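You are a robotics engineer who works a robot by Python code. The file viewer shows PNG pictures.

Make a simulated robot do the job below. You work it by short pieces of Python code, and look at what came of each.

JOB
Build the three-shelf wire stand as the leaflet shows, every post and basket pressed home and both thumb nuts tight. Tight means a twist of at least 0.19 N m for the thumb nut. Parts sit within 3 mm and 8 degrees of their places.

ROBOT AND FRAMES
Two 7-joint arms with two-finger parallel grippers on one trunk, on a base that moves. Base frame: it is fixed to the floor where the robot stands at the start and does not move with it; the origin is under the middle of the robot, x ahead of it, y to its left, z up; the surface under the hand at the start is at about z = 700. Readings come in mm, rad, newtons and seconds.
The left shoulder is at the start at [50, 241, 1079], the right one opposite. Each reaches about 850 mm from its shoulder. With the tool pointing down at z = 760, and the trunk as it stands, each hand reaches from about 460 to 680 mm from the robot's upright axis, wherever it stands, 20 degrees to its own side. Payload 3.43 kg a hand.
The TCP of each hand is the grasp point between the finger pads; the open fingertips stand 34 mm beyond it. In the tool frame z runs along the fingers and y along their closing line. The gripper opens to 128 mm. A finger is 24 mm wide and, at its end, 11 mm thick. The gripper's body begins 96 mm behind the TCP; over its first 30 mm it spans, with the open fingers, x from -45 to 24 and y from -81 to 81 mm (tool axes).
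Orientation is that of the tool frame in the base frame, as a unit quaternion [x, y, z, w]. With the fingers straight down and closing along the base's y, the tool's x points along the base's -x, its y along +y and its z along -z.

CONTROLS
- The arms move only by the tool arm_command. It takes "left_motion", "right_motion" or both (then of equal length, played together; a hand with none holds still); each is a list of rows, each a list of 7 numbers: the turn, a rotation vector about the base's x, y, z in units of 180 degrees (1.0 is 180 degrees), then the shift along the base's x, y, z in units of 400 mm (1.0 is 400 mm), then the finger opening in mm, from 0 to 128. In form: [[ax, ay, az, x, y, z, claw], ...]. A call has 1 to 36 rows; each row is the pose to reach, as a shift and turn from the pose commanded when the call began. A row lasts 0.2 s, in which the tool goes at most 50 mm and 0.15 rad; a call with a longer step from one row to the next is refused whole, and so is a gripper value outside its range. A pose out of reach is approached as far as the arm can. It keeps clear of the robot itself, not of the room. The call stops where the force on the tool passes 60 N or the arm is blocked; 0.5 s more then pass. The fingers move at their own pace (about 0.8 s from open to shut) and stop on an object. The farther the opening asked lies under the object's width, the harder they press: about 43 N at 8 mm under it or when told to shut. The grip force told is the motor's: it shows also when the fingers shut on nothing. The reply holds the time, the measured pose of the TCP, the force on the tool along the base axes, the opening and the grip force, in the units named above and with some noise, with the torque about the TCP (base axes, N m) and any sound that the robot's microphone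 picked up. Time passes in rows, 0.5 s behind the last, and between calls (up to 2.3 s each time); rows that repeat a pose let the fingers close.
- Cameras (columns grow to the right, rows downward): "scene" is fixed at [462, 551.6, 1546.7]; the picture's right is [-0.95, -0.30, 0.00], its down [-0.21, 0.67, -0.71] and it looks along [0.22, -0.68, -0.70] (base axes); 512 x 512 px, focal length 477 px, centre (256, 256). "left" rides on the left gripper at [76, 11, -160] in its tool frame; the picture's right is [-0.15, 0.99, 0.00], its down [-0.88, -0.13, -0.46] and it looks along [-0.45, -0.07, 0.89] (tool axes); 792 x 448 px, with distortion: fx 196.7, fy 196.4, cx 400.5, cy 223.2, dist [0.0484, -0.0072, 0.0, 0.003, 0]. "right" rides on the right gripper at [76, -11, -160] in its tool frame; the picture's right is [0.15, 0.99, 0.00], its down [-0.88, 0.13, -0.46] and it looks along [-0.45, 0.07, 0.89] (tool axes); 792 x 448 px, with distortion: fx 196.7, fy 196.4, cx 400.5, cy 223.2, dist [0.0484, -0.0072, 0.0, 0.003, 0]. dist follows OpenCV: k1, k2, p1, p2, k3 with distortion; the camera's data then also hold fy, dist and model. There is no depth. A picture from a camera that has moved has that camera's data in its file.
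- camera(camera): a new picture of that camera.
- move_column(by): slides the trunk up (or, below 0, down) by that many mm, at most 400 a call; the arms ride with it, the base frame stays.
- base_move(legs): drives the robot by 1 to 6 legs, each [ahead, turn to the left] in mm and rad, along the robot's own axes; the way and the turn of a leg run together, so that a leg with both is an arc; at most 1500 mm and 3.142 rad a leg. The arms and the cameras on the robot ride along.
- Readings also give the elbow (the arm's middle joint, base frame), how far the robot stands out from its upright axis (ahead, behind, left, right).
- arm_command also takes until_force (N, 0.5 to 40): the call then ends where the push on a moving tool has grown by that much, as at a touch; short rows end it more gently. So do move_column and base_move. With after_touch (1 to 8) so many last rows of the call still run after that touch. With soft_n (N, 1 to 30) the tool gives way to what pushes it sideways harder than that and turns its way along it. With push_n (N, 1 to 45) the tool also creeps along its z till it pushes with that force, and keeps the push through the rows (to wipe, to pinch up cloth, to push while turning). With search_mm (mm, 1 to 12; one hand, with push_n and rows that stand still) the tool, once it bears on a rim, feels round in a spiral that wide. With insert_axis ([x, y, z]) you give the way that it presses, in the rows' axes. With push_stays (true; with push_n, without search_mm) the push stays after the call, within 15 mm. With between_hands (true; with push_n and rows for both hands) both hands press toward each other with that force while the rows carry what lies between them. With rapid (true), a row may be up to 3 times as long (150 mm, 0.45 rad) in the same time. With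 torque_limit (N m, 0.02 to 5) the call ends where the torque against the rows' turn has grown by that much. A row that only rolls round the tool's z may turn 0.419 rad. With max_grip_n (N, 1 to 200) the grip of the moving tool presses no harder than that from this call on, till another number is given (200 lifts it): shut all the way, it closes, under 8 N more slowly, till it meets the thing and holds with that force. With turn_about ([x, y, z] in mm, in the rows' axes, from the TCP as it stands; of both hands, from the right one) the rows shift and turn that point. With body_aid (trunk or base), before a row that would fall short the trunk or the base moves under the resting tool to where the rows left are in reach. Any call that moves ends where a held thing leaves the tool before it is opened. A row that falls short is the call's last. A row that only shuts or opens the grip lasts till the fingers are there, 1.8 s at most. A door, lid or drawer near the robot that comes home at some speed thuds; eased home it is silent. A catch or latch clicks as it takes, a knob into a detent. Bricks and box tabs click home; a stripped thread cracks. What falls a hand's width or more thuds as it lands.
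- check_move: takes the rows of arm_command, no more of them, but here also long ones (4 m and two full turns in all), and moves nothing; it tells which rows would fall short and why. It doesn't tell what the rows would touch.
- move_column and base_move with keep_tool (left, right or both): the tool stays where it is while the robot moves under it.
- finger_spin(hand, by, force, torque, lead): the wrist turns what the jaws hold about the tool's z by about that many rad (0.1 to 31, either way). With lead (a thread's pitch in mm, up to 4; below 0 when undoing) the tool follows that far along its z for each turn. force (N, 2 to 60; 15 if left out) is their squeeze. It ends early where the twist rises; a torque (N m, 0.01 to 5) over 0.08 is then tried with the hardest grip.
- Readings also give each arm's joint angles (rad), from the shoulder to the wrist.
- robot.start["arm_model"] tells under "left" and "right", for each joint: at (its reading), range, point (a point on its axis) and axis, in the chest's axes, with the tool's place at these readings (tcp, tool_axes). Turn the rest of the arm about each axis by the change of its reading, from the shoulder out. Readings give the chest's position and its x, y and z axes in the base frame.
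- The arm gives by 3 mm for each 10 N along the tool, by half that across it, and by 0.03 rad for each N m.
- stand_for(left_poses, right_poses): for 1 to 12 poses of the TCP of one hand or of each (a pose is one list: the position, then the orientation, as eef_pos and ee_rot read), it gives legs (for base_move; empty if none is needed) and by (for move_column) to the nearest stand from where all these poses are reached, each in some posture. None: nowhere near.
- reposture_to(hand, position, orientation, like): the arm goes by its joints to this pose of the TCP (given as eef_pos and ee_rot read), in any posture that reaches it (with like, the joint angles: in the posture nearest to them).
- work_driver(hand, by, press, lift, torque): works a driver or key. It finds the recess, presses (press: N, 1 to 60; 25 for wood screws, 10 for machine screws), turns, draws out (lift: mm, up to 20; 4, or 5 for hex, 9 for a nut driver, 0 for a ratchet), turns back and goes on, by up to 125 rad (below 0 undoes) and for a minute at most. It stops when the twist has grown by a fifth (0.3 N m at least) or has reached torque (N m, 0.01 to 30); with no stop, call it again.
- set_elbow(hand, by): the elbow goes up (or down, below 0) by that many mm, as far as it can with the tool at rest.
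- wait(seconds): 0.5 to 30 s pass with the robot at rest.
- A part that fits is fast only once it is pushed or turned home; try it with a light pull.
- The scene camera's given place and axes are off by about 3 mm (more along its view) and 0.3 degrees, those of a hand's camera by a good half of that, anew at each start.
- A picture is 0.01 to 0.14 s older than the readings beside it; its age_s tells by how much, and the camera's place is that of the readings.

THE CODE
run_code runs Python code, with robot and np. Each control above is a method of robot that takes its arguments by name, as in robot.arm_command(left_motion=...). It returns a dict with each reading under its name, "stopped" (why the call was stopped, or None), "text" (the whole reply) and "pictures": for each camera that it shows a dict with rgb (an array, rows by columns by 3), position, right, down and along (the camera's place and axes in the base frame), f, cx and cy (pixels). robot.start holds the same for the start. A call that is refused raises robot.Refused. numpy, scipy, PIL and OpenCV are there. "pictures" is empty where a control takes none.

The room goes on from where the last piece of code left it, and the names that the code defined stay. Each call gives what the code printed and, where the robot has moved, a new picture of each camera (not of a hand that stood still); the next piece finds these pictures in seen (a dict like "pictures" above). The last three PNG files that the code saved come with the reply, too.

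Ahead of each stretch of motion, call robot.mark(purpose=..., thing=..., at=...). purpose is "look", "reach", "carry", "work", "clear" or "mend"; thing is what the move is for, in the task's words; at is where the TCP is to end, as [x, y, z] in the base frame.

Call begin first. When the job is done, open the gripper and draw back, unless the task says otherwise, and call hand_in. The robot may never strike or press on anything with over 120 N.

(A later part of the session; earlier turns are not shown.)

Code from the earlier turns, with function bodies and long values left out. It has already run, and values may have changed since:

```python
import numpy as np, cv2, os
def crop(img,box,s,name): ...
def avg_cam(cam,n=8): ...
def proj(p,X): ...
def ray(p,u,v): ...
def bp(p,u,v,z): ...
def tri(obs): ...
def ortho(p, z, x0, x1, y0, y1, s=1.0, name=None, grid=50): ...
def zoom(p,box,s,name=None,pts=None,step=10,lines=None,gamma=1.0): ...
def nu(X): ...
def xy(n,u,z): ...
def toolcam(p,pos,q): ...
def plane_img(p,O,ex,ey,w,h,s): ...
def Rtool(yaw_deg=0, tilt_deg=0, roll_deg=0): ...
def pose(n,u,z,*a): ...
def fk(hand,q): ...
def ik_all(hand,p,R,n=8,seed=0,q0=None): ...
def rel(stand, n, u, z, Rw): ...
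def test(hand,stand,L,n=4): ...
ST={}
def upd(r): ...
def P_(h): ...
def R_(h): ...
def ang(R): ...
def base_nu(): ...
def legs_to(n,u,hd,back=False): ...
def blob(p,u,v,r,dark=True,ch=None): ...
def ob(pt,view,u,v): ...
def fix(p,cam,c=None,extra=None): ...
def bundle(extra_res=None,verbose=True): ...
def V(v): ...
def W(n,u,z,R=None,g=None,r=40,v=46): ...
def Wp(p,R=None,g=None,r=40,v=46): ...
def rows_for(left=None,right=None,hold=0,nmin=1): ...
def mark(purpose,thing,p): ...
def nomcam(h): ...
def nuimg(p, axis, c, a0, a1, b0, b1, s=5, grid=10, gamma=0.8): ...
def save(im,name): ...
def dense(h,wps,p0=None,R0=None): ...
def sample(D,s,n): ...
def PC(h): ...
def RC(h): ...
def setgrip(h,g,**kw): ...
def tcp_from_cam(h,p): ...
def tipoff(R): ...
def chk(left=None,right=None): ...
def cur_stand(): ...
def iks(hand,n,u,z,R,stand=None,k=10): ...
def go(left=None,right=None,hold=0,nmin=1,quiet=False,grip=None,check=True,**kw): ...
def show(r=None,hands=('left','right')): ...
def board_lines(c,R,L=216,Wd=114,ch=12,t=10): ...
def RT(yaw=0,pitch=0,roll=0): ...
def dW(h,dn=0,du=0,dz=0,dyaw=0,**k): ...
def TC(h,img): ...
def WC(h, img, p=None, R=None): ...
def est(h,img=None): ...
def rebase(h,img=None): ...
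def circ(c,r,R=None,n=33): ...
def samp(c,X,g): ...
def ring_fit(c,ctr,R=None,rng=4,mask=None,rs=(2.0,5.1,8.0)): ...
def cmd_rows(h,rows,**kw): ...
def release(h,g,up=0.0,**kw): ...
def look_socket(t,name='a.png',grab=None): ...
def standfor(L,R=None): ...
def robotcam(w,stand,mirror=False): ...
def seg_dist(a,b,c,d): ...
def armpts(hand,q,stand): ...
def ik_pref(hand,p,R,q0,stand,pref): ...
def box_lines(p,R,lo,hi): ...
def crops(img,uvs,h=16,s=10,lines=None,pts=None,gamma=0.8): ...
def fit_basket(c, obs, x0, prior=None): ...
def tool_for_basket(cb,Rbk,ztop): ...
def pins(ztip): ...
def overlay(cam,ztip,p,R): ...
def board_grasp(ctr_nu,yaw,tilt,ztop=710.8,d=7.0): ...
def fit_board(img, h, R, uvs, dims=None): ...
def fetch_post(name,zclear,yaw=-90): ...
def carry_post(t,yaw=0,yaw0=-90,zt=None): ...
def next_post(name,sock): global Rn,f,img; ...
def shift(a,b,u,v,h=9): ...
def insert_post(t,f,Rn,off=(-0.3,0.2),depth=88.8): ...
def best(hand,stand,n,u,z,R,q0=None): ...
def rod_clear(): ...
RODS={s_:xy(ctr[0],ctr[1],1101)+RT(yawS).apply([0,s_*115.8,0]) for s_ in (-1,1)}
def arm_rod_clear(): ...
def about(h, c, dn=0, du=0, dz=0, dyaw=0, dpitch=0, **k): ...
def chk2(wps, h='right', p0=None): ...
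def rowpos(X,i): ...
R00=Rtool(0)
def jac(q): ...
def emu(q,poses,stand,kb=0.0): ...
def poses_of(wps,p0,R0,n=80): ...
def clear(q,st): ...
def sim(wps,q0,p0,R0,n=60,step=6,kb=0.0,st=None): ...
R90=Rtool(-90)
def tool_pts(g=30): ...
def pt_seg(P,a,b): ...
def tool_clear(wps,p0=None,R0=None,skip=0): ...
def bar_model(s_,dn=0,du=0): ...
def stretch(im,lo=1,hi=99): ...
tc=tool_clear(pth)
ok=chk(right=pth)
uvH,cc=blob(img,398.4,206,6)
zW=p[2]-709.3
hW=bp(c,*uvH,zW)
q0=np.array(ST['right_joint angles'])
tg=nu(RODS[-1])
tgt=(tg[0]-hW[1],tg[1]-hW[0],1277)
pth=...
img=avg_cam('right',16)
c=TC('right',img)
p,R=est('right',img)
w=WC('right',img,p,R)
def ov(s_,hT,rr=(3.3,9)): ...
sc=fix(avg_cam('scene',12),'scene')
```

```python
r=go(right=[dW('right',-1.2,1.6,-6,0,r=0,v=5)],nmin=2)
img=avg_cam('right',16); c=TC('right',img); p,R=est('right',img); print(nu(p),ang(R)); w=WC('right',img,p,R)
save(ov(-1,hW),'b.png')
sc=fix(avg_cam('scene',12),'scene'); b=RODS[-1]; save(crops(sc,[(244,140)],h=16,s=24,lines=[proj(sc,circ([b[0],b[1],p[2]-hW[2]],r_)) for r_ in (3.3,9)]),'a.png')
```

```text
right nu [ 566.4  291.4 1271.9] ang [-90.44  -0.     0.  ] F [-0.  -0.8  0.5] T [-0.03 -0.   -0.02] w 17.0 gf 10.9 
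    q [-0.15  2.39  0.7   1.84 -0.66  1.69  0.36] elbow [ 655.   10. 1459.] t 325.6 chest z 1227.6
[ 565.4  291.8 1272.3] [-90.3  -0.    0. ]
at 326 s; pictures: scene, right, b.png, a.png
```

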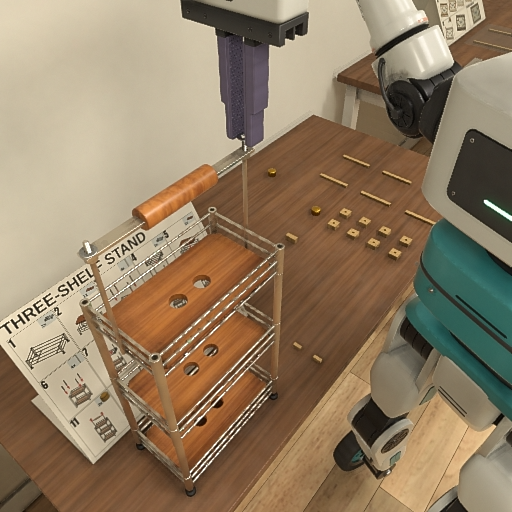

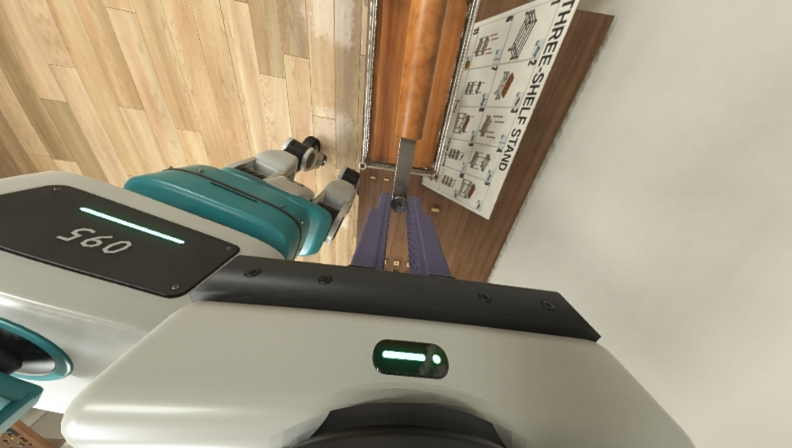

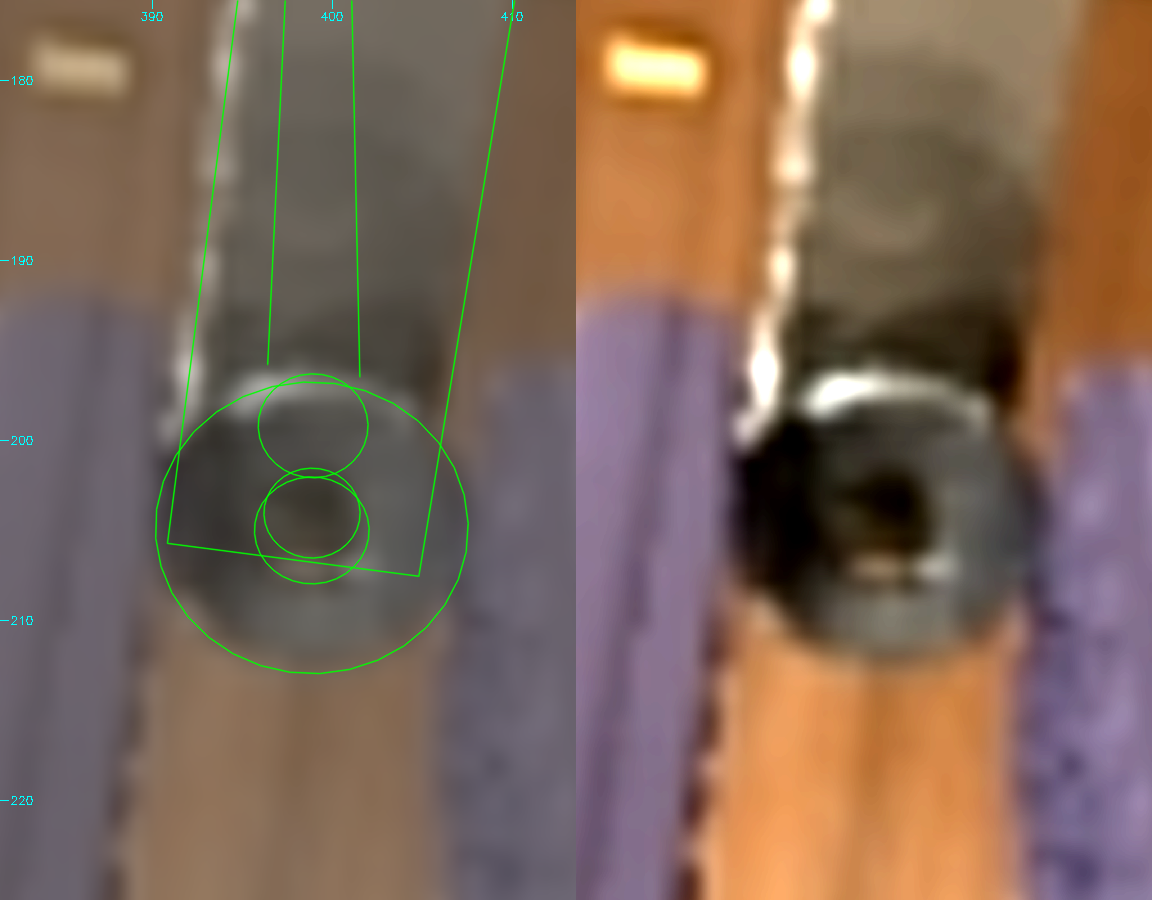

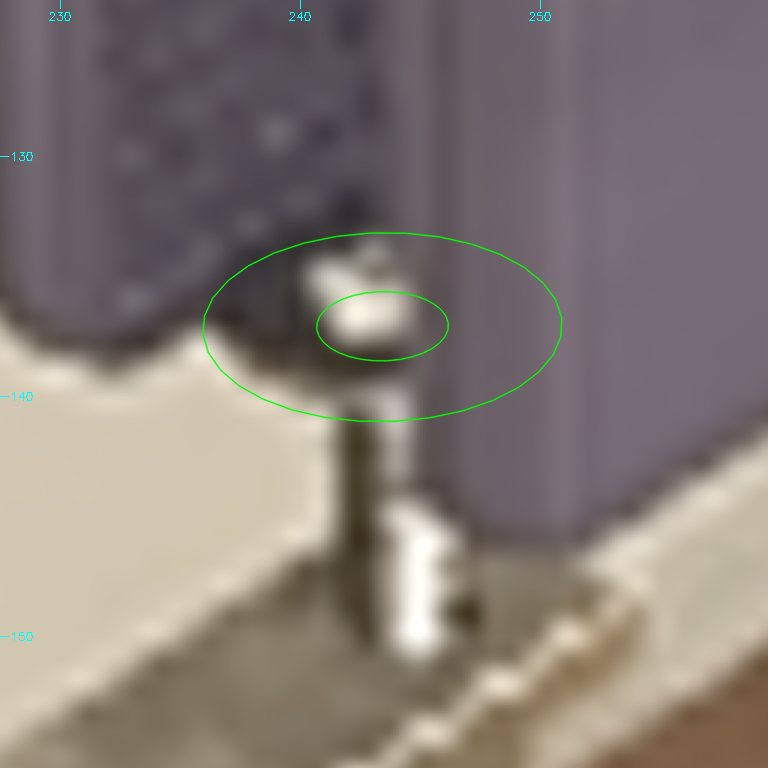

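```python
r=go(right=[dW('right',-0.2,0.2,-12.5,0,r=0,v=3.5)],until_force=3)
img=avg_cam('right',16); c=TC('right',img); p,R=est('right',img); print(nu(p),ang(R)); w=WC('right',img,p,R)
save(ov(-1,hW),'b.png')
sc=fix(avg_cam('scene',12),'scene'); b=RODS[-1]; save(crops(sc,[(244,144)],h=16,s=24),'a.png')
```

```text
right nu [ 565.4  292.2 1260.6] ang [-90.35   0.09  -0.06] F [ 0.8 -1.3  0.6] T [-0.06 -0.03 -0.01] w 17.0 gf 10.8 
    q [-0.16  2.38  0.69  1.87 -0.68  1.66  0.36] elbow [ 657.   10. 1460.] t 327.0 chest z 1227.6
[ 564.7  292.7 1260. ] [-90.2   0.   -0.1]
at 327 s; pictures: scene, right, b.png, a.png
```

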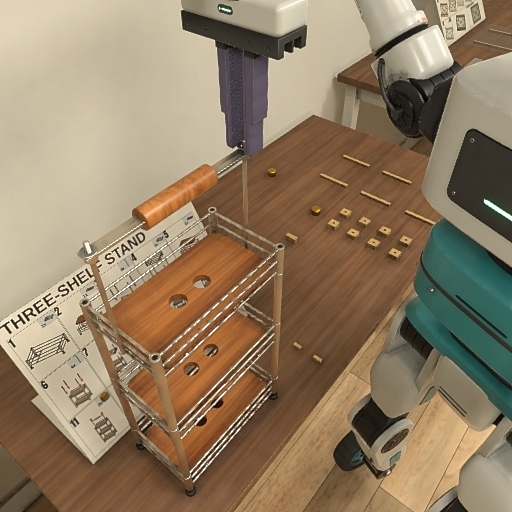

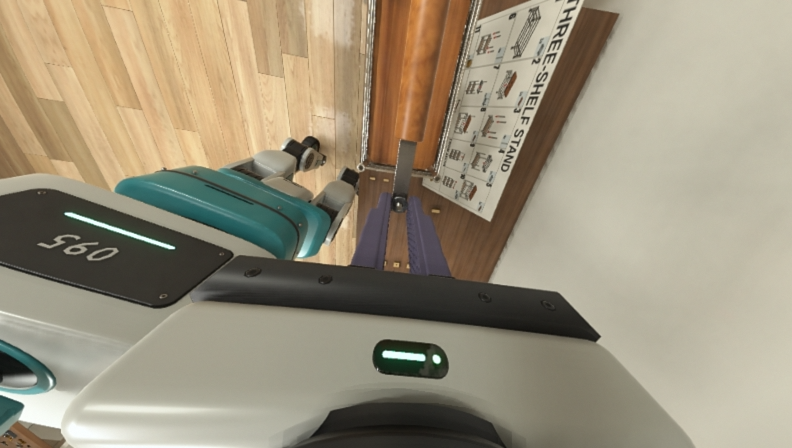

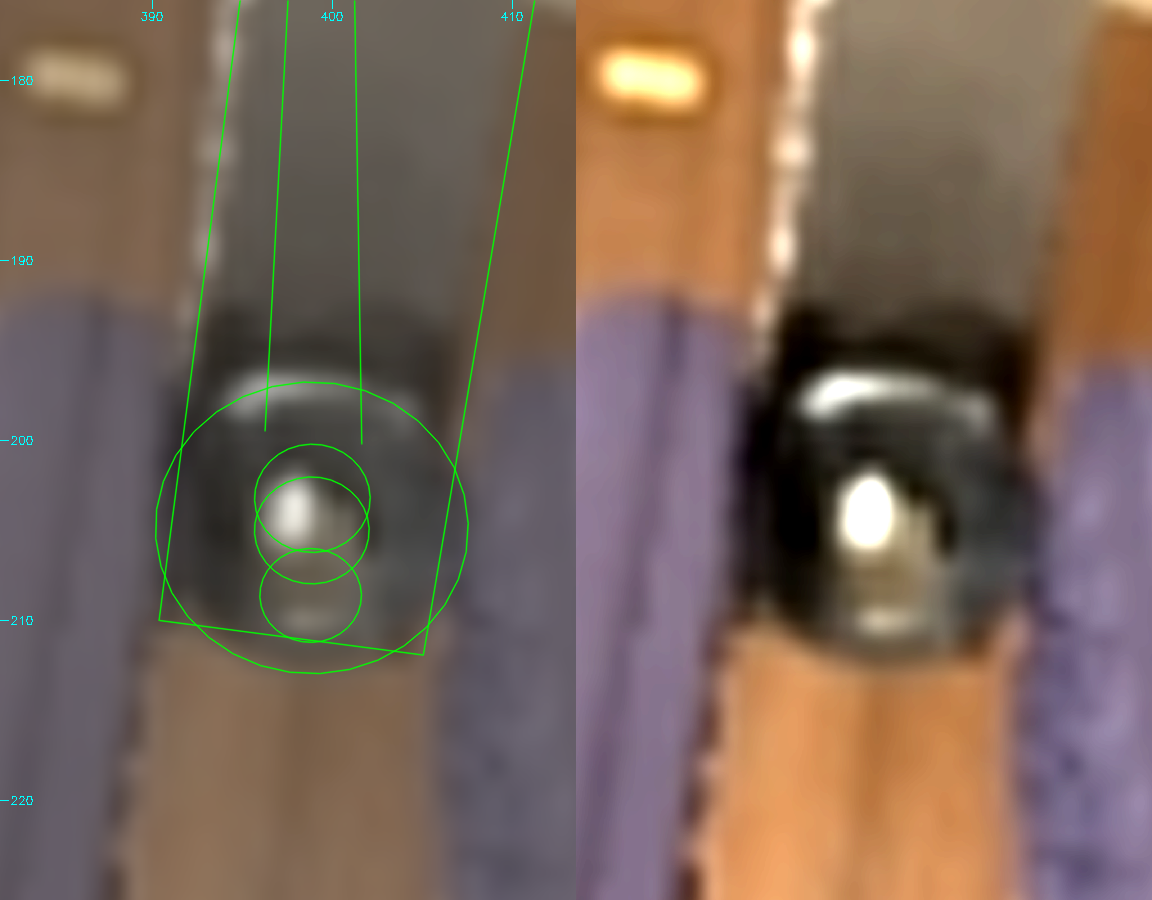

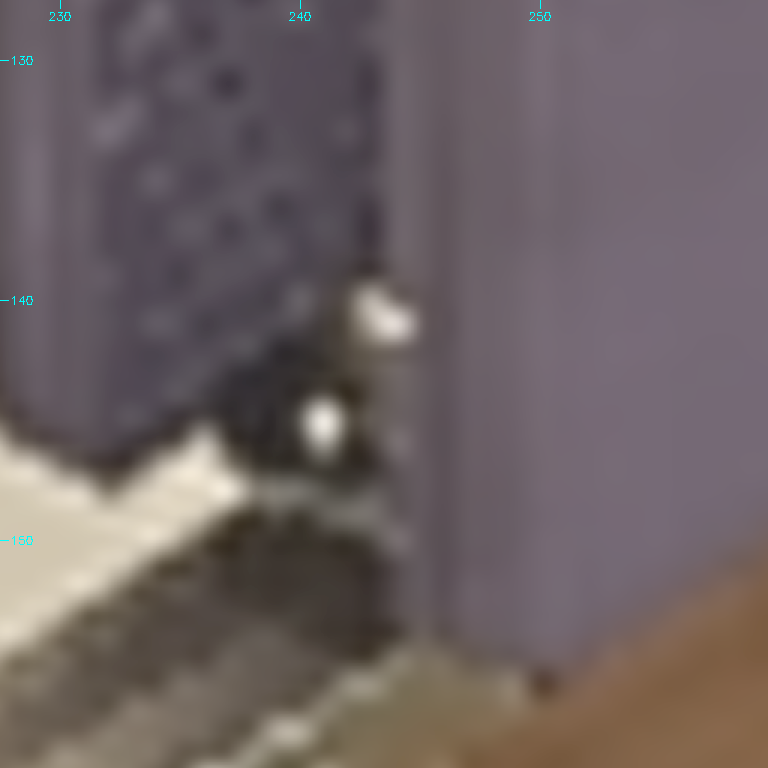

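```python
mark('clear','washer',PC('right')+[0,0,35])
r=setgrip('right',30)
img=avg_cam('right',8); save(stretch(zoom(img,(378,180,420,224),16,step=0)),'a.png')
rebase('right',img)
q0=np.array(ST['right_joint angles'])
pth=[dW('right',0,0,36,0,g=30,r=18),W(670,240,1290,R90,44,r=70),W(780,20,1080,R90,44,r=120),W(748,-220,850,R90,44,r=50),W(748,-220,790,R90,44,r=0)]
qe,pe,Re=sim(pth,q0,PC('right'),RC('right'),step=10); tc=tool_clear(pth); print(tc); ok=chk(right=pth)
if ok:
    mark('reach','thumb nut',xy(748,-220,790))
    r=go(right=pth)
    img=avg_cam('right',12); c=TC('right',img); p,R=est('right',img); print(nu(p),ang(R)); w=WC('right',img,p,R)
    save(zoom(img,(372,165,428,221),16,gamma=0.7),'b.png')
```

```text
right nu [ 566.6  293.6 1260.1] ang [-90.35   0.09  -0.06] F [-0.   0.1  0.7] T [ 0.   -0.01  0.02] w 30.2 gf 0.0 
    q [-0.16  2.38  0.69  1.87 -0.68  1.66  0.36] elbow [ 656.   10. 1454.] t 327.8 chest z 1227.6
   [ 565.  294. 1265.] [-0.16  2.39  0.7   1.86 -0.67  1.67  0.36] 0.0 [ 656.   11. 1457.] (274, 253)
   [ 665.  233. 1278.] [ 0.    2.12  0.58  1.79 -0.86  1.92  0.17] 0.0 [ 696.  -43. 1399.] (279, 291)
   [ 722.  135. 1190.] [ 0.95  1.93 -0.41  2.04 -1.1   1.97 -0.02] 0.0 [ 699. -137. 1301.] (280, 287)
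   [ 764.   35. 1094.] [ 1.25  2.31 -1.09  2.12 -1.26  1.66 -0.47] 0.0 [ 613. -223. 1298.] (280, 336)
   [768. -69. 994.] [ 1.37  2.56 -1.55  2.11 -1.47  1.41 -0.8 ] 0.0 [ 542. -262. 1277.] (280, 408)
   [ 754. -173.  895.] [ 0.94  2.5  -2.    1.93 -1.23  0.68 -1.21] 0.0 [ 567. -224. 1361.] (280, 486)
   [ 748. -220.  790.] [ 1.24  2.36 -2.39  1.67 -1.27  0.52 -1.33] 0.0 [ 593. -239. 1283.] (280, 523)
([(26, 2, [565.0, 294.0, 1263.0]), (16, 0, [592.0, 280.0, 1295.0]), (59, 0, [641.0, 252.0, 1289.0]), (100, 0, [679.0, 217.0, 1266.0]), (130, 0, [701.0, 178.0, 1231.0]), (151, 0, [721.0, 139.0, 1193.0]), (176, 0, [740.0, 100.0, 1156.0]), (161, 14, [756.0, 60.0, 1119.0]), (164, 14, [767.0, 20.0, 1080.0]), (186, 14, [771.0, -21.0, 1040.0]), (222, 15, [769.0, -63.0, 1001.0]), (230, 14, [763.0, -104.0, 961.0]), (244, 14, [758.0, -145.0, 922.0]), (269, 14, [753.0, -186.0, 883.0]), (291, 15, [749.0, -215.0, 834.0])], np.float64(15.701175778862476))
20 rows: right hand would fall short: row 14, 15, 16 (row 14: joint 2 at its end (1 is at the shoulder); short by 21.0 mm and 0.0 rad; another posture of the arm reaches the last pose; with body_aid the robot looks for a place from which the rows are in reach)
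at 328 s; pictures: scene, right, a.png
```

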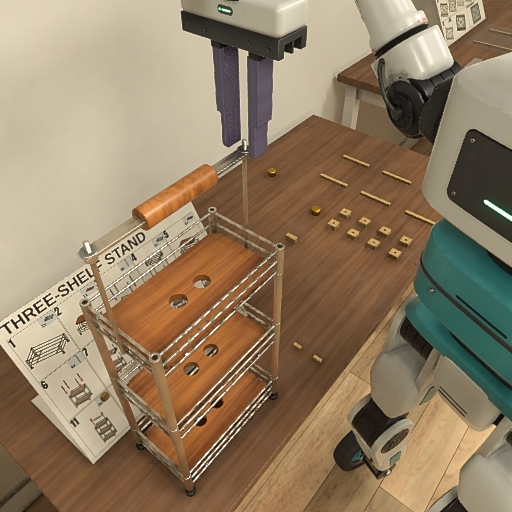

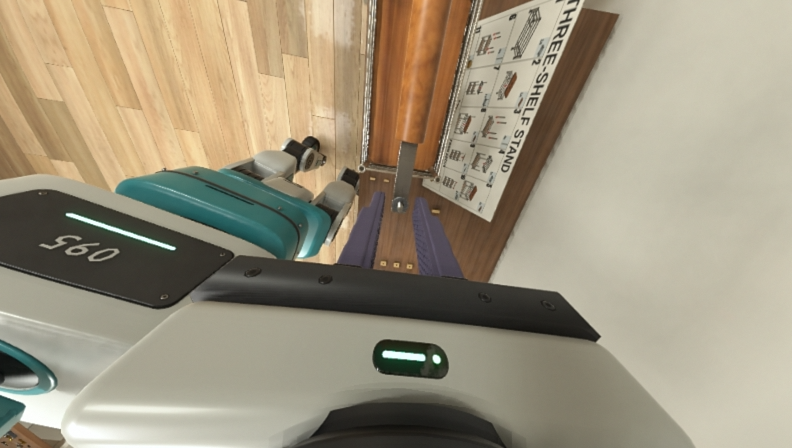

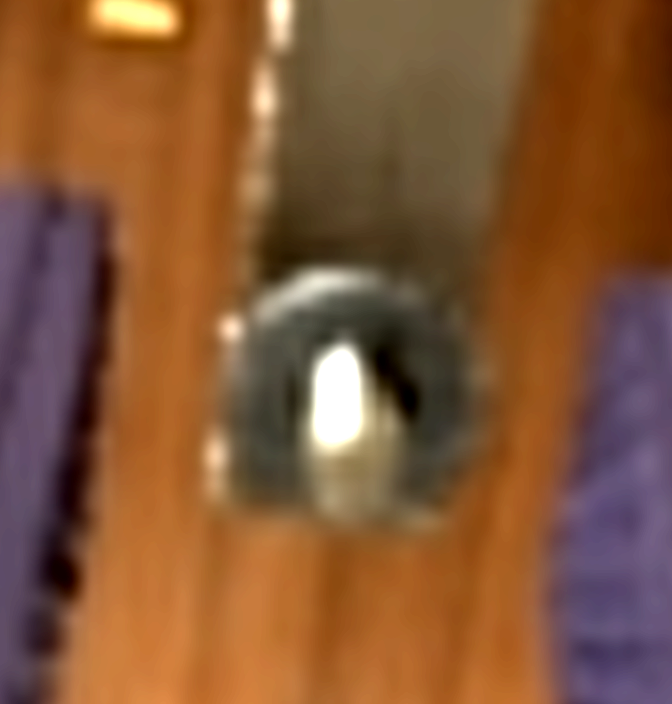

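```python
up=[dW('right',0,0,40,0,g=30,r=16)]
C_={
 'a':[W(690,250,1292,R90,44,r=70),W(830,60,1020,R90,44,r=120),W(790,-170,840,R90,44,r=60)],
 'b':[W(720,280,1292,R90,44,r=70),W(880,120,1080,R90,44,r=120),W(820,-140,840,R90,44,r=60)],
 'c':[W(680,240,1292,R90,44,r=70),W(770,60,980,R90,44,r=120),W(755,-170,825,R90,44,r=60)]}
for k,mid in C_.items():
    pth=up+mid+[W(748,-220,790,R90,44,r=0)]
    print(k); chk(right=pth); qe,pe,Re=sim(pth,q0,PC('right'),RC('right'),step=10); print(tool_clear(pth)[0][3:])
    back=[W(760,-190,830,R90,0,r=40),W(790,100,980,R90,0,r=120),W(758,335,1120,R90,0,r=90),W(690,490,1300,R90,0,r=70),W(566.2,526.8,1290,R90,0,r=0)]
    print(' back'); sim(back,qe,pe,Re,step=10)
```

```text
a
21 rows: every row is in reach
   [ 565.  294. 1265.] [-0.16  2.39  0.7   1.86 -0.67  1.67  0.36] 0.0 [ 656.   11. 1457.] (274, 253)
   [ 676.  250. 1283.] [-0.06  2.17  0.59  1.71 -0.87  1.9   0.12] 0.0 [ 693.  -30. 1409.] (277, 294)
   [ 748.  171. 1179.] [ 0.76  1.78 -0.24  1.93 -1.22  2.   -0.02] 0.0 [ 725.  -99. 1284.] (280, 278)
   [ 803.   89. 1065.] [ 1.01  2.13 -1.03  1.98 -1.29  1.5  -0.42] 0.0 [ 662. -177. 1315.] (280, 318)
   [816. -18. 960.] [ 1.09  2.29 -1.54  1.96 -1.39  1.14 -0.72] 0.0 [ 621. -212. 1317.] (280, 377)
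   [ 796. -135.  867.] [ 1.21  2.39 -1.99  1.83 -1.44  0.86 -1.02] 0.0 [ 589. -238. 1296.] (280, 462)
   [ 748. -220.  790.] [ 1.39  2.48 -2.34  1.67 -1.46  0.69 -1.27] 0.0 [ 559. -258. 1256.] (280, 529)
[(102, 0, [694.0, 237.0, 1270.0]), (124, 0, [723.0, 206.0, 1228.0]), (138, 0, [746.0, 174.0, 1183.0]), (145, 14, [769.0, 143.0, 1138.0]), (108, 14, [792.0, 111.0, 1093.0]), (100, 14, [809.0, 75.0, 1049.0]), (127, 14, [817.0, 34.0, 1006.0]), (169, 15, [817.0, -10.0, 966.0]), (169, 14, [810.0, -57.0, 929.0]), (189, 14, [802.0, -103.0, 892.0]), (223, 14, [792.0, -149.0, 856.0]), (263, 15, [771.0, -191.0, 818.0])]
 back
   [ 749. -217.  794.] [ 1.37  2.47 -2.32  1.68 -1.46  0.69 -1.25] 0.0 [ 559. -258. 1260.] (280, 527)
   [772. -77. 888.] [ 1.11  2.38 -1.87  2.03 -1.52  0.87 -0.78] 0.0 [ 596. -228. 1316.] (280, 400)
   [784.  75. 968.] [ 1.06  2.13 -1.37  2.09 -1.46  1.23 -0.37] 0.0 [ 662. -181. 1303.] (280, 289)
   [ 773.  225. 1054.] [ 1.1   1.62 -0.91  1.91 -1.49  1.74 -0.04] 0.0 [ 742.  -70. 1238.] (279, 223)
   [ 745.  362. 1154.] [ 1.75  1.08 -1.3   1.5  -1.51  2.01  0.1 ] 0.0 [ 751.   90. 1263.] (228, 209)
   [ 692.  472. 1276.] [ 2.16  0.51 -1.77  0.78 -1.27  2.01 -0.07] 0.0 [ 655.  204. 1380.] (169, 185)
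   [ 566.  527. 1290.] [ 2.18  0.21 -1.82  0.65 -1.11  1.98  0.11] 0.0 [ 578.  254. 1399.] (147, 160)
b
23 rows: every row is in reach
   [ 565.  294. 1266.] [-0.16  2.39  0.7   1.85 -0.67  1.67  0.36] 0.0 [ 656.   11. 1458.] (274, 254)
   [ 696.  278. 1287.] [-0.17  2.23  0.6   1.58 -0.88  1.88  0.03] 0.0 [ 688.   -5. 1421.] (274, 296)
   [ 798.  202. 1189.] [ 0.09  1.76  0.37  1.68 -1.31  2.   -0.15] 0.0 [ 737.  -62. 1295.] (278, 304)
   [ 861.  108. 1074.] [ 0.85  2.   -0.88  1.72 -1.29  1.54 -0.53] 0.0 [ 692. -141. 1313.] (280, 355)
   [850.  -8. 961.] [ 0.95  2.21 -1.46  1.82 -1.3   1.11 -0.78] 0.0 [ 646. -187. 1327.] (280, 389)
   [ 820. -127.  854.] [ 1.09  2.26 -2.    1.73 -1.31  0.76 -1.06] 0.0 [ 627. -212. 1304.] (280, 463)
   [ 748. -220.  790.] [ 1.27  2.38 -2.38  1.67 -1.31  0.56 -1.31] 0.0 [ 585. -244. 1278.] (280, 526)
[(120, 0, [720.0, 269.0, 1276.0]), (147, 0, [761.0, 239.0, 1237.0]), (165, 0, [795.0, 205.0, 1193.0]), (154, 14, [827.0, 172.0, 1149.0]), (110, 14, [852.0, 134.0, 1103.0]), (92, 14, [864.0, 91.0, 1057.0]), (115, 14, [862.0, 46.0, 1012.0]), (159, 14, [852.0, -1.0, 968.0]), (160, 14, [841.0, -48.0, 925.0]), (177, 14, [831.0, -94.0, 882.0]), (213, 14, [812.0, -141.0, 842.0]), (257, 15, [779.0, -186.0, 811.0])]
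 back
   [ 749. -217.  794.] [ 1.25  2.38 -2.36  1.68 -1.31  0.56 -1.3 ] 0.0 [ 586. -243. 1282.] (280, 524)
   [772. -77. 888.] [ 0.9   2.34 -1.83  2.03 -1.4   0.72 -0.8 ] 0.0 [ 615. -202. 1349.] (280, 400)
   [784.  75. 968.] [ 0.81  2.16 -1.25  2.09 -1.37  1.08 -0.4 ] 0.0 [ 662. -164. 1341.] (280, 289)
   [ 773.  225. 1054.] [ 0.74  1.64 -0.58  1.91 -1.47  1.71 -0.04] 0.0 [ 741.  -71. 1247.] (279, 223)
   [ 745.  362. 1154.] [ 1.79  1.08 -1.35  1.5  -1.49  1.99  0.09] 0.0 [ 751.   88. 1267.] (229, 209)
   [ 692.  472. 1276.] [ 2.16  0.51 -1.76  0.78 -1.28  2.01 -0.06] 0.0 [ 655.  204. 1380.] (168, 185)
   [ 566.  527. 1290.] [ 2.18  0.21 -1.82  0.65 -1.11  1.98  0.11] 0.0 [ 578.  254. 1399.] (147, 160)
c
21 rows: every row is in reach
   [ 565.  294. 1265.] [-0.16  2.39  0.7   1.86 -0.67  1.67  0.36] 0.0 [ 656.   11. 1457.] (274, 253)
   [ 665.  242. 1282.] [-0.03  2.15  0.59  1.76 -0.85  1.91  0.15] 0.0 [ 693.  -36. 1406.] (278, 292)
   [ 716.  169. 1169.] [ 0.86  1.79 -0.33  2.06 -1.17  1.96  0.09] 0.0 [ 722. -106. 1282.] (280, 252)
   [ 750.   97. 1047.] [ 1.04  2.17 -1.07  2.19 -1.31  1.44 -0.27] 0.0 [ 652. -186. 1317.] (280, 270)
   [765.  -2. 941.] [ 1.07  2.33 -1.6   2.16 -1.49  1.06 -0.54] 0.0 [ 612. -216. 1323.] (280, 335)
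   [ 758. -121.  858.] [ 1.16  2.42 -2.04  1.97 -1.54  0.78 -0.89] 0.0 [ 581. -239. 1307.] (280, 436)
   [ 748. -220.  790.] [ 1.38  2.47 -2.34  1.67 -1.45  0.67 -1.27] 0.0 [ 561. -257. 1259.] (280, 529)
[(94, 0, [681.0, 228.0, 1267.0]), (111, 0, [700.0, 199.0, 1222.0]), (117, 0, [714.0, 172.0, 1173.0]), (138, 2, [728.0, 144.0, 1125.0]), (104, 14, [742.0, 116.0, 1076.0]), (90, 14, [754.0, 84.0, 1030.0]), (113, 15, [761.0, 47.0, 986.0]), (150, 14, [765.0, 6.0, 947.0]), (152, 14, [763.0, -40.0, 912.0]), (176, 14, [760.0, -88.0, 880.0]), (214, 14, [757.0, -136.0, 848.0]), (257, 15, [753.0, -183.0, 816.0])]
 back
   [ 749. -217.  794.] [ 1.36  2.47 -2.33  1.68 -1.45  0.68 -1.26] 0.0 [ 562. -256. 1262.] (280, 526)
   [772. -77. 888.] [ 1.09  2.38 -1.87  2.03 -1.51  0.86 -0.78] 0.0 [ 597. -226. 1319.] (280, 400)
   [784.  75. 968.] [ 1.03  2.13 -1.36  2.09 -1.45  1.22 -0.37] 0.0 [ 662. -180. 1307.] (280, 289)
   [ 773.  225. 1054.] [ 1.07  1.62 -0.89  1.91 -1.49  1.74 -0.04] 0.0 [ 742.  -70. 1239.] (279, 223)
   [ 745.  362. 1154.] [ 1.79  1.08 -1.35  1.5  -1.49  1.99  0.09] 0.0 [ 751.   88. 1267.] (229, 209)
   [ 692.  472. 1276.] [ 2.16  0.51 -1.76  0.78 -1.28  2.01 -0.06] 0.0 [ 655.  204. 1380.] (168, 185)
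   [ 566.  527. 1290.] [ 2.18  0.21 -1.82  0.65 -1.11  1.98  0.11] 0.0 [ 578.  254. 1399.] (147, 160)
at 328 s; pictures: scene
```

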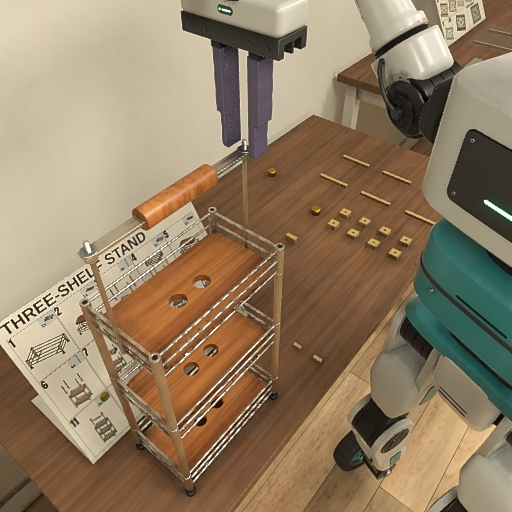

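```python
pth=up+C_['c']+[W(748,-220,790,R90,44,r=0)]
mark('reach','thumb nut',xy(748,-220,790))
r=go(right=pth)
img=avg_cam('right',12); c=TC('right',img); p,R=est('right',img); print(nu(p),ang(R)); w=WC('right',img,p,R)
save(zoom(img,(372,165,428,221),16,gamma=0.7),'b.png')
sc=fix(avg_cam('scene',16),'scene'); save(crops(sc,[(316,210),(272,172)],h=12,s=24),'a.png')
```

```text
right nu [ 748.5 -221.8  789.7] ang [-90.19  -0.48  -0.09] F [-0.1  0.1 -0.1] T [ 0.01 -0.02  0.02] w 44.3 gf 0.1 
    q [ 1.29  2.39 -2.38  1.65 -1.29  0.57 -1.34] elbow [ 584. -244. 1275.] t 332.4 chest z 1227.3
[ 748.2 -221.5  789.4] [-90.1  -0.3  -0.1]
at 332 s; pictures: scene, right, b.png, a.png
```

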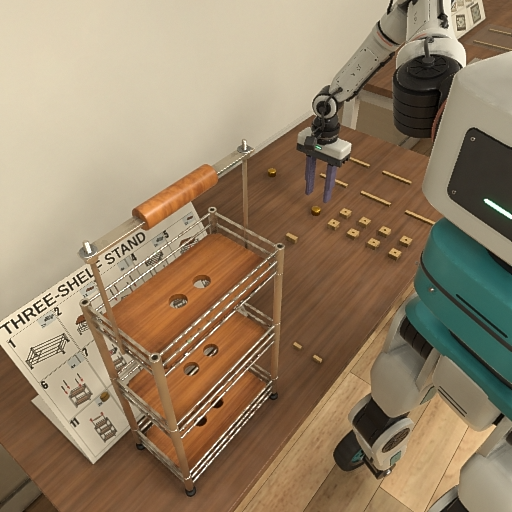

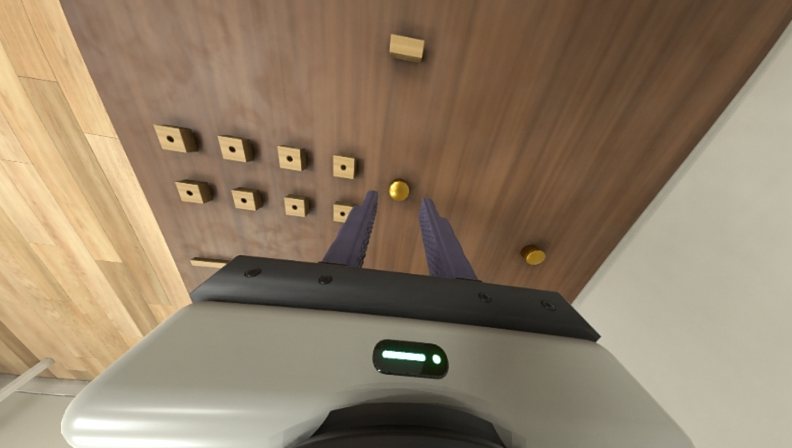

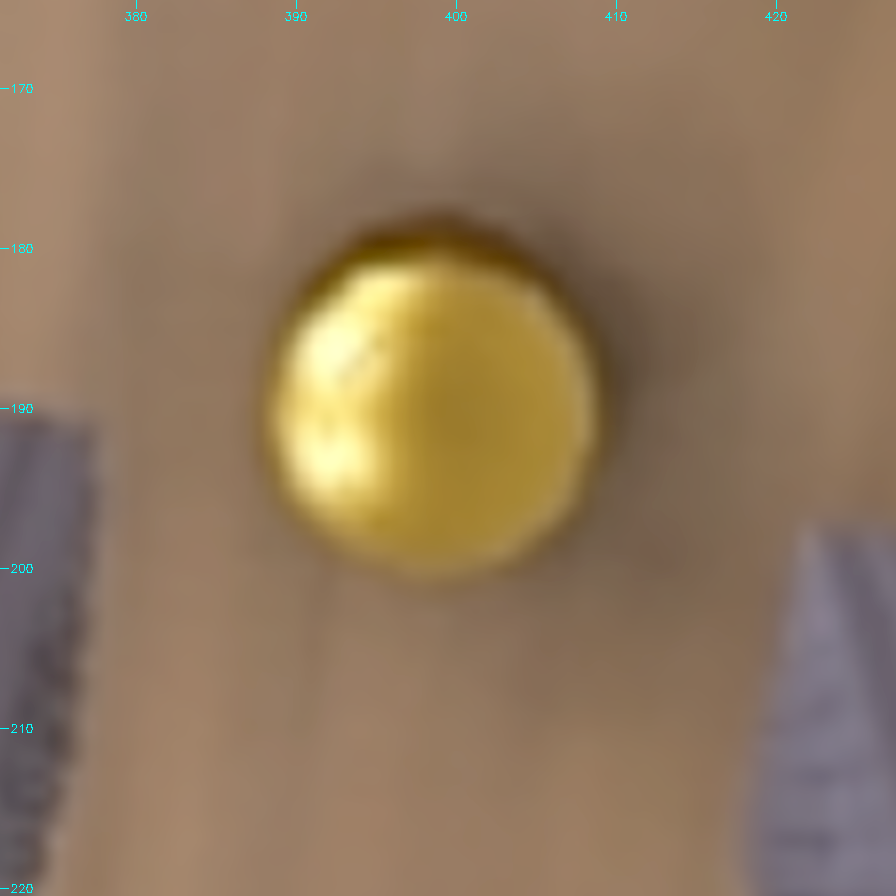

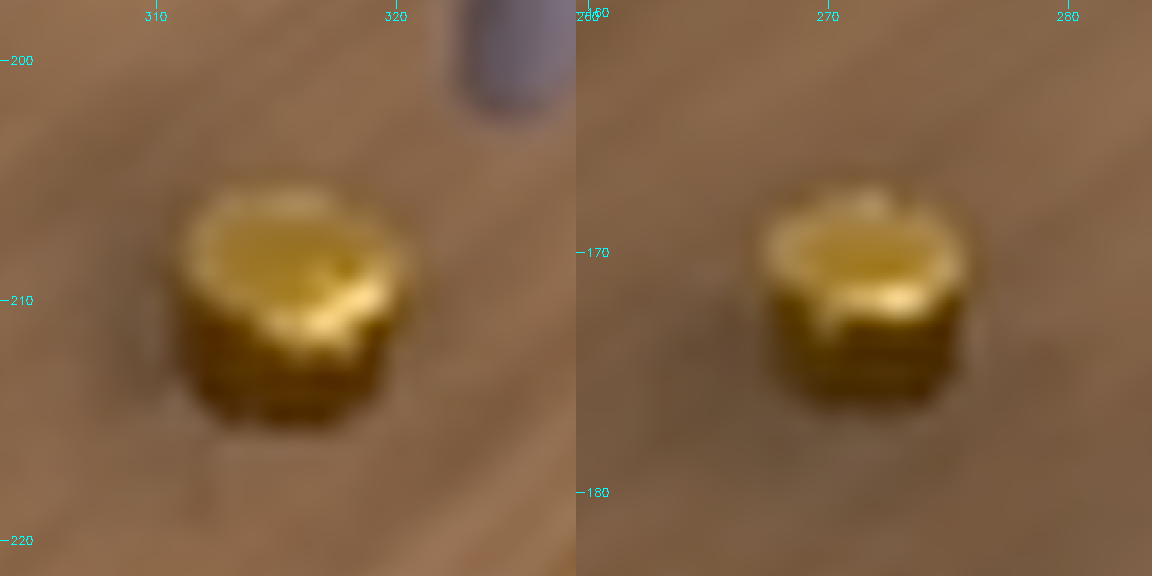

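```python
X1,res=tri([(sc,315.6,208.5),(w,398.6,190.6)]); print(nu(X1),res)
X2,res=tri([(sc,271.6,169.7),(w,534,257)]); print(nu(X2),res)
def cyl(X,r_,z0): return [circ(X,r_),circ([X[0],X[1],z0],r_)]
Ls=cyl(X1,13,700.5)+cyl(X2,13,700.5)
save(np.vstack([crops(sc,[(316,210),(272,172)],h=12,s=20,lines=[proj(sc,l) for l in Ls]),crops(img,[(399,190),(533,256)],h=20,s=12,lines=[proj(w,l) for l in Ls])]),'a.png')
save(crops(img,[(399,190),(533,256)],h=20,s=14,gamma=0.6),'b.png')
```

```text
[ 747.5 -218.2  717.1] [array([-0.1,  0. ]), array([-0.1,  0.1])]
[ 951.  -287.4  718.8] [array([0.2, 0.3]), array([0.9, 0.5])]
at 332 s; pictures: a.png, b.png
```

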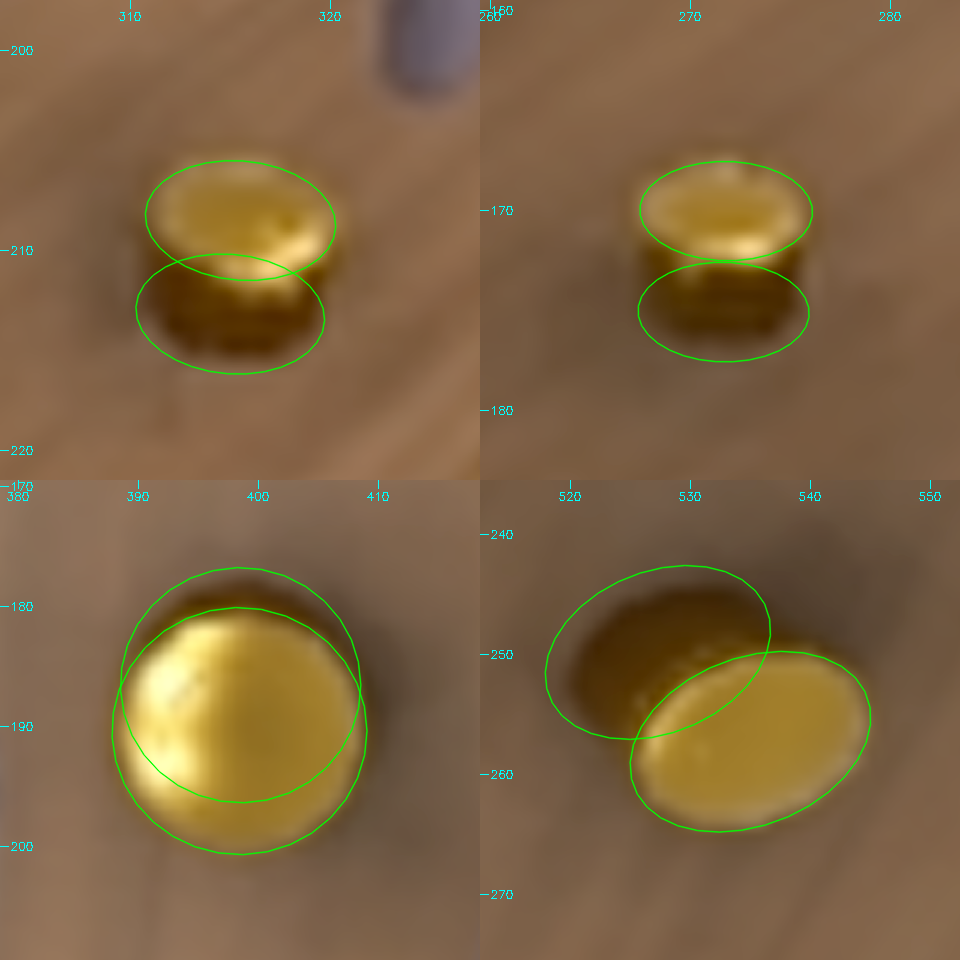

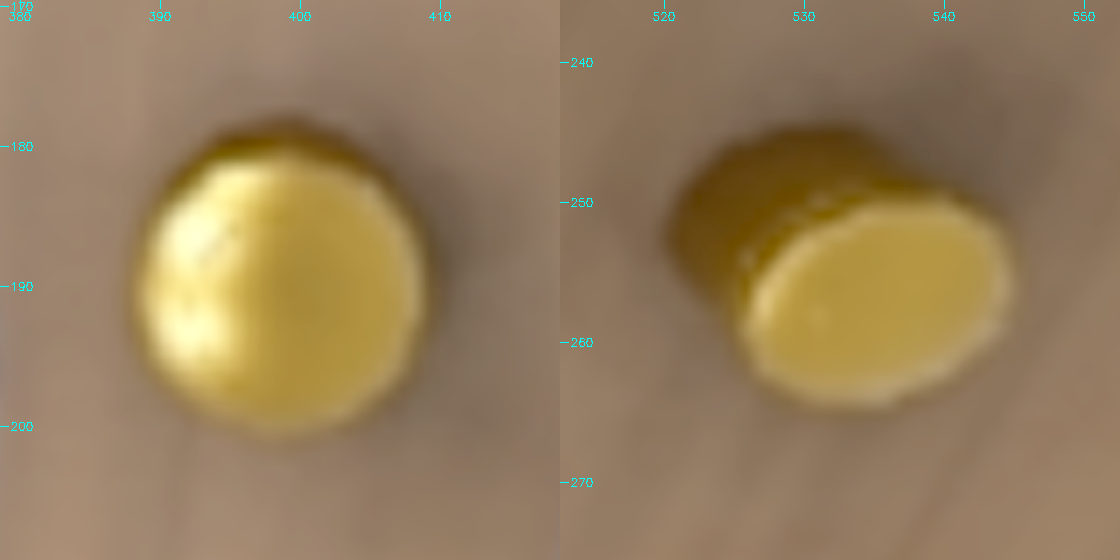

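```python
tN=bp(c,398.6,190.6,p[2]-717); print(tN, nu(p+R.apply(tN)))
d=nu(p+R.apply(tN))-nu(p)
mark('reach','thumb nut',xy(747.5,-218.2,738.5))
r=go(right=[dW('right',d[0],d[1],-25,0,g=40,r=10,v=30),dW('right',d[0],d[1],738.3-p[2],0,g=38,r=0,v=25)],grip={'right':0},max_grip_n=200)
img=avg_cam('right',12); c=TC('right',img); p,R=est('right',img); print(nu(p),ang(R)); w=WC('right',img,p,R)
zN=p[2]-717
save(np.hstack([zoom(img,(376,184,422,230),14,gamma=0.7,lines=[proj(c,circ([0,0,zN],13)),proj(c,circ([0,0,zN+16.5],13))]),zoom(img,(376,184,422,230),14,gamma=0.6)]),'b.png')
```

```text
[ 3.  -0.4 72.4] [ 747.6 -218.1  717. ]
right nu [ 748.7 -218.3  737.6] ang [-90.19  -0.25   0.03] F [-0.5 -0.2 -1. ] T [ 0.01 -0.01  0.01] w 23.9 gf 43.1 
    q [ 1.43  2.32 -2.54  1.55 -1.32  0.51 -1.32] elbow [ 600. -239. 1234.] t 334.3 chest z 1222.0
[ 748.3 -218.2  737.6] [-90.1  -0.3  -0. ]
at 334 s; pictures: scene, right, b.png
```

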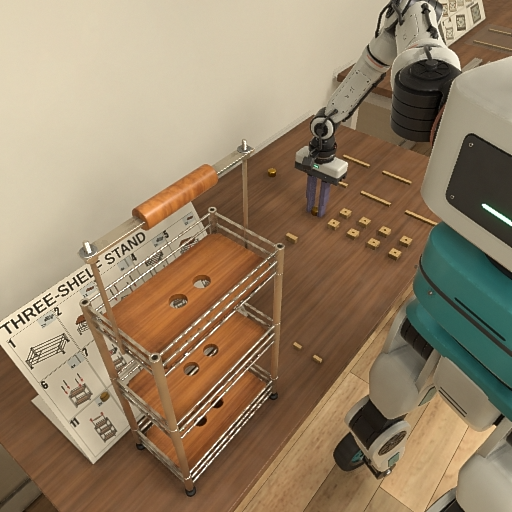

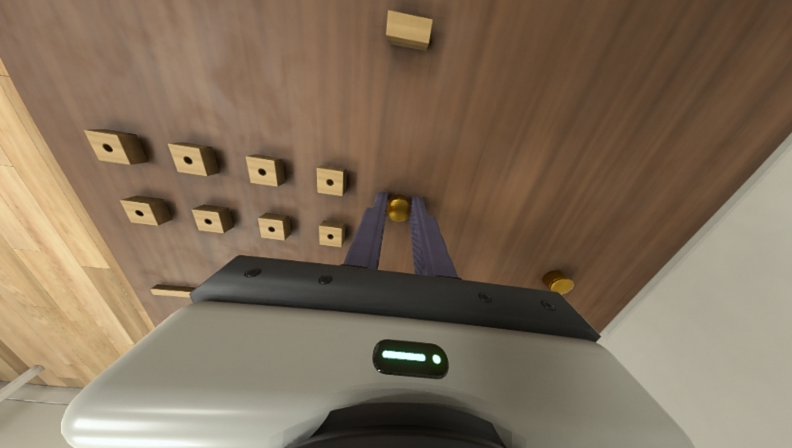

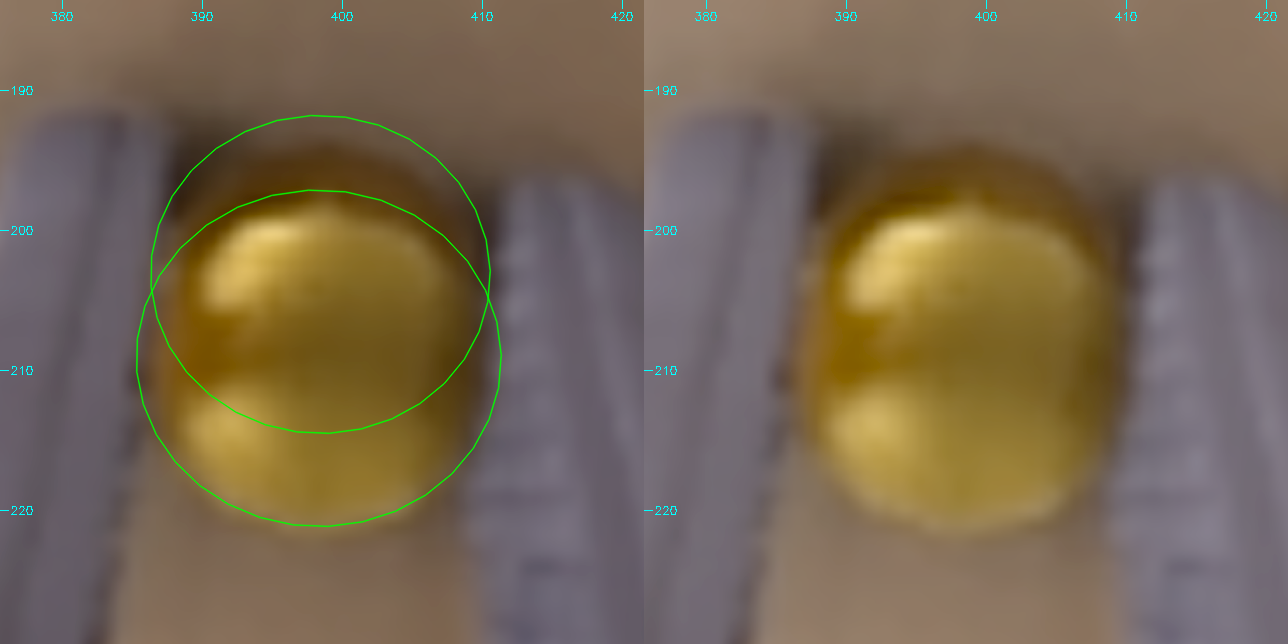

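```python
hN=np.array([-0.8,0.1,p[2]-700.5]); print(hN)
RL=Rtool(-25); SL=xy(566.4,525.0,1240)
tgt=SL+[0,0,8]-RL.apply(hN); print(nu(tgt))
q0=np.array(ST['right_joint angles'])
pth=[W(748,-218,790,R90,0,r=35),W(790,100,975,R90,0,r=120),W(758,335,1120,R90,0,r=90),W(690,490,1305,Rtool(-60),0,r=70),Wp(tgt+[0,0,10],RL,0,r=8),Wp(tgt,RL,0,r=0,v=20)]
sim(pth,q0,PC('right'),RC('right'),step=10); tc=tool_clear(pth,skip=14); print(tc); ok=chk(right=pth)
if ok and tc[1]>35:
    mark('carry','thumb nut',tgt-[0,0,10])
    r=go(right=pth)
    img=avg_cam('right',16); c=TC('right',img); p,R=est('right',img); print(nu(p),ang(R)); w=WC('right',img,p,R)
    sc=fix(avg_cam('scene',12),'scene'); save(crops(sc,[(84,238)],h=30,s=14),'a.png')
    save(zoom(img,(376,170,422,230),14,gamma=0.7),'b.png')
```

```text
[-0.8  0.1 37.1]
[ 565.6  525.2 1285.1]
   [ 748. -217.  745.] [ 1.38  2.32 -2.52  1.59 -1.33  0.49 -1.29] 0.0 [ 601. -239. 1243.] (279, 524)
   [766. -85. 868.] [ 0.91  2.32 -1.89  2.02 -1.44  0.66 -0.79] 0.0 [ 619. -201. 1339.] (279, 404)
   [783.  83. 966.] [ 0.81  2.15 -1.23  2.1  -1.38  1.11 -0.37] 0.0 [ 666. -161. 1332.] (279, 282)
   [ 770.  249. 1067.] [ 0.81  1.47 -0.5   1.86 -1.55  1.89  0.01] 0.0 [ 752.  -35. 1207.] (273, 217)
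   [ 732.  394. 1190.] [ 1.98  0.94 -1.53  1.34 -1.41  1.99 -0.11] 0.0 [ 736.  120. 1302.] (213, 209)
   [ 655.  498. 1299.] [ 2.23  0.3  -2.    0.54 -1.06  2.   -0.83] 0.0 [ 602.  234. 1401.] (156, 170)
   [ 566.  525. 1285.] [ 2.22  0.21 -1.92  0.67 -1.02  1.95 -1.03] 0.0 [ 578.  250. 1401.] (149, 163)
([(287, 15, [748.0, -217.0, 742.0]), (261, 15, [752.0, -188.0, 807.0]), (199, 14, [761.0, -122.0, 846.0]), (147, 14, [769.0, -56.0, 884.0]), (124, 14, [778.0, 11.0, 923.0]), (81, 14, [783.0, 77.0, 962.0]), (20, 15, [782.0, 143.0, 1002.0]), (49, 14, [775.0, 208.0, 1042.0]), (90, 14, [766.0, 273.0, 1082.0]), (89, 11, [753.0, 334.0, 1128.0]), (93, 11, [735.0, 386.0, 1181.0]), (108, 2, [715.0, 434.0, 1238.0]), (95, 2, [685.0, 479.0, 1287.0]), (60, 1, [641.0, 503.0, 1300.0])], np.float64(17.293757585926524))
27 rows: every row is in reach
at 334 s; pictures: scene
```

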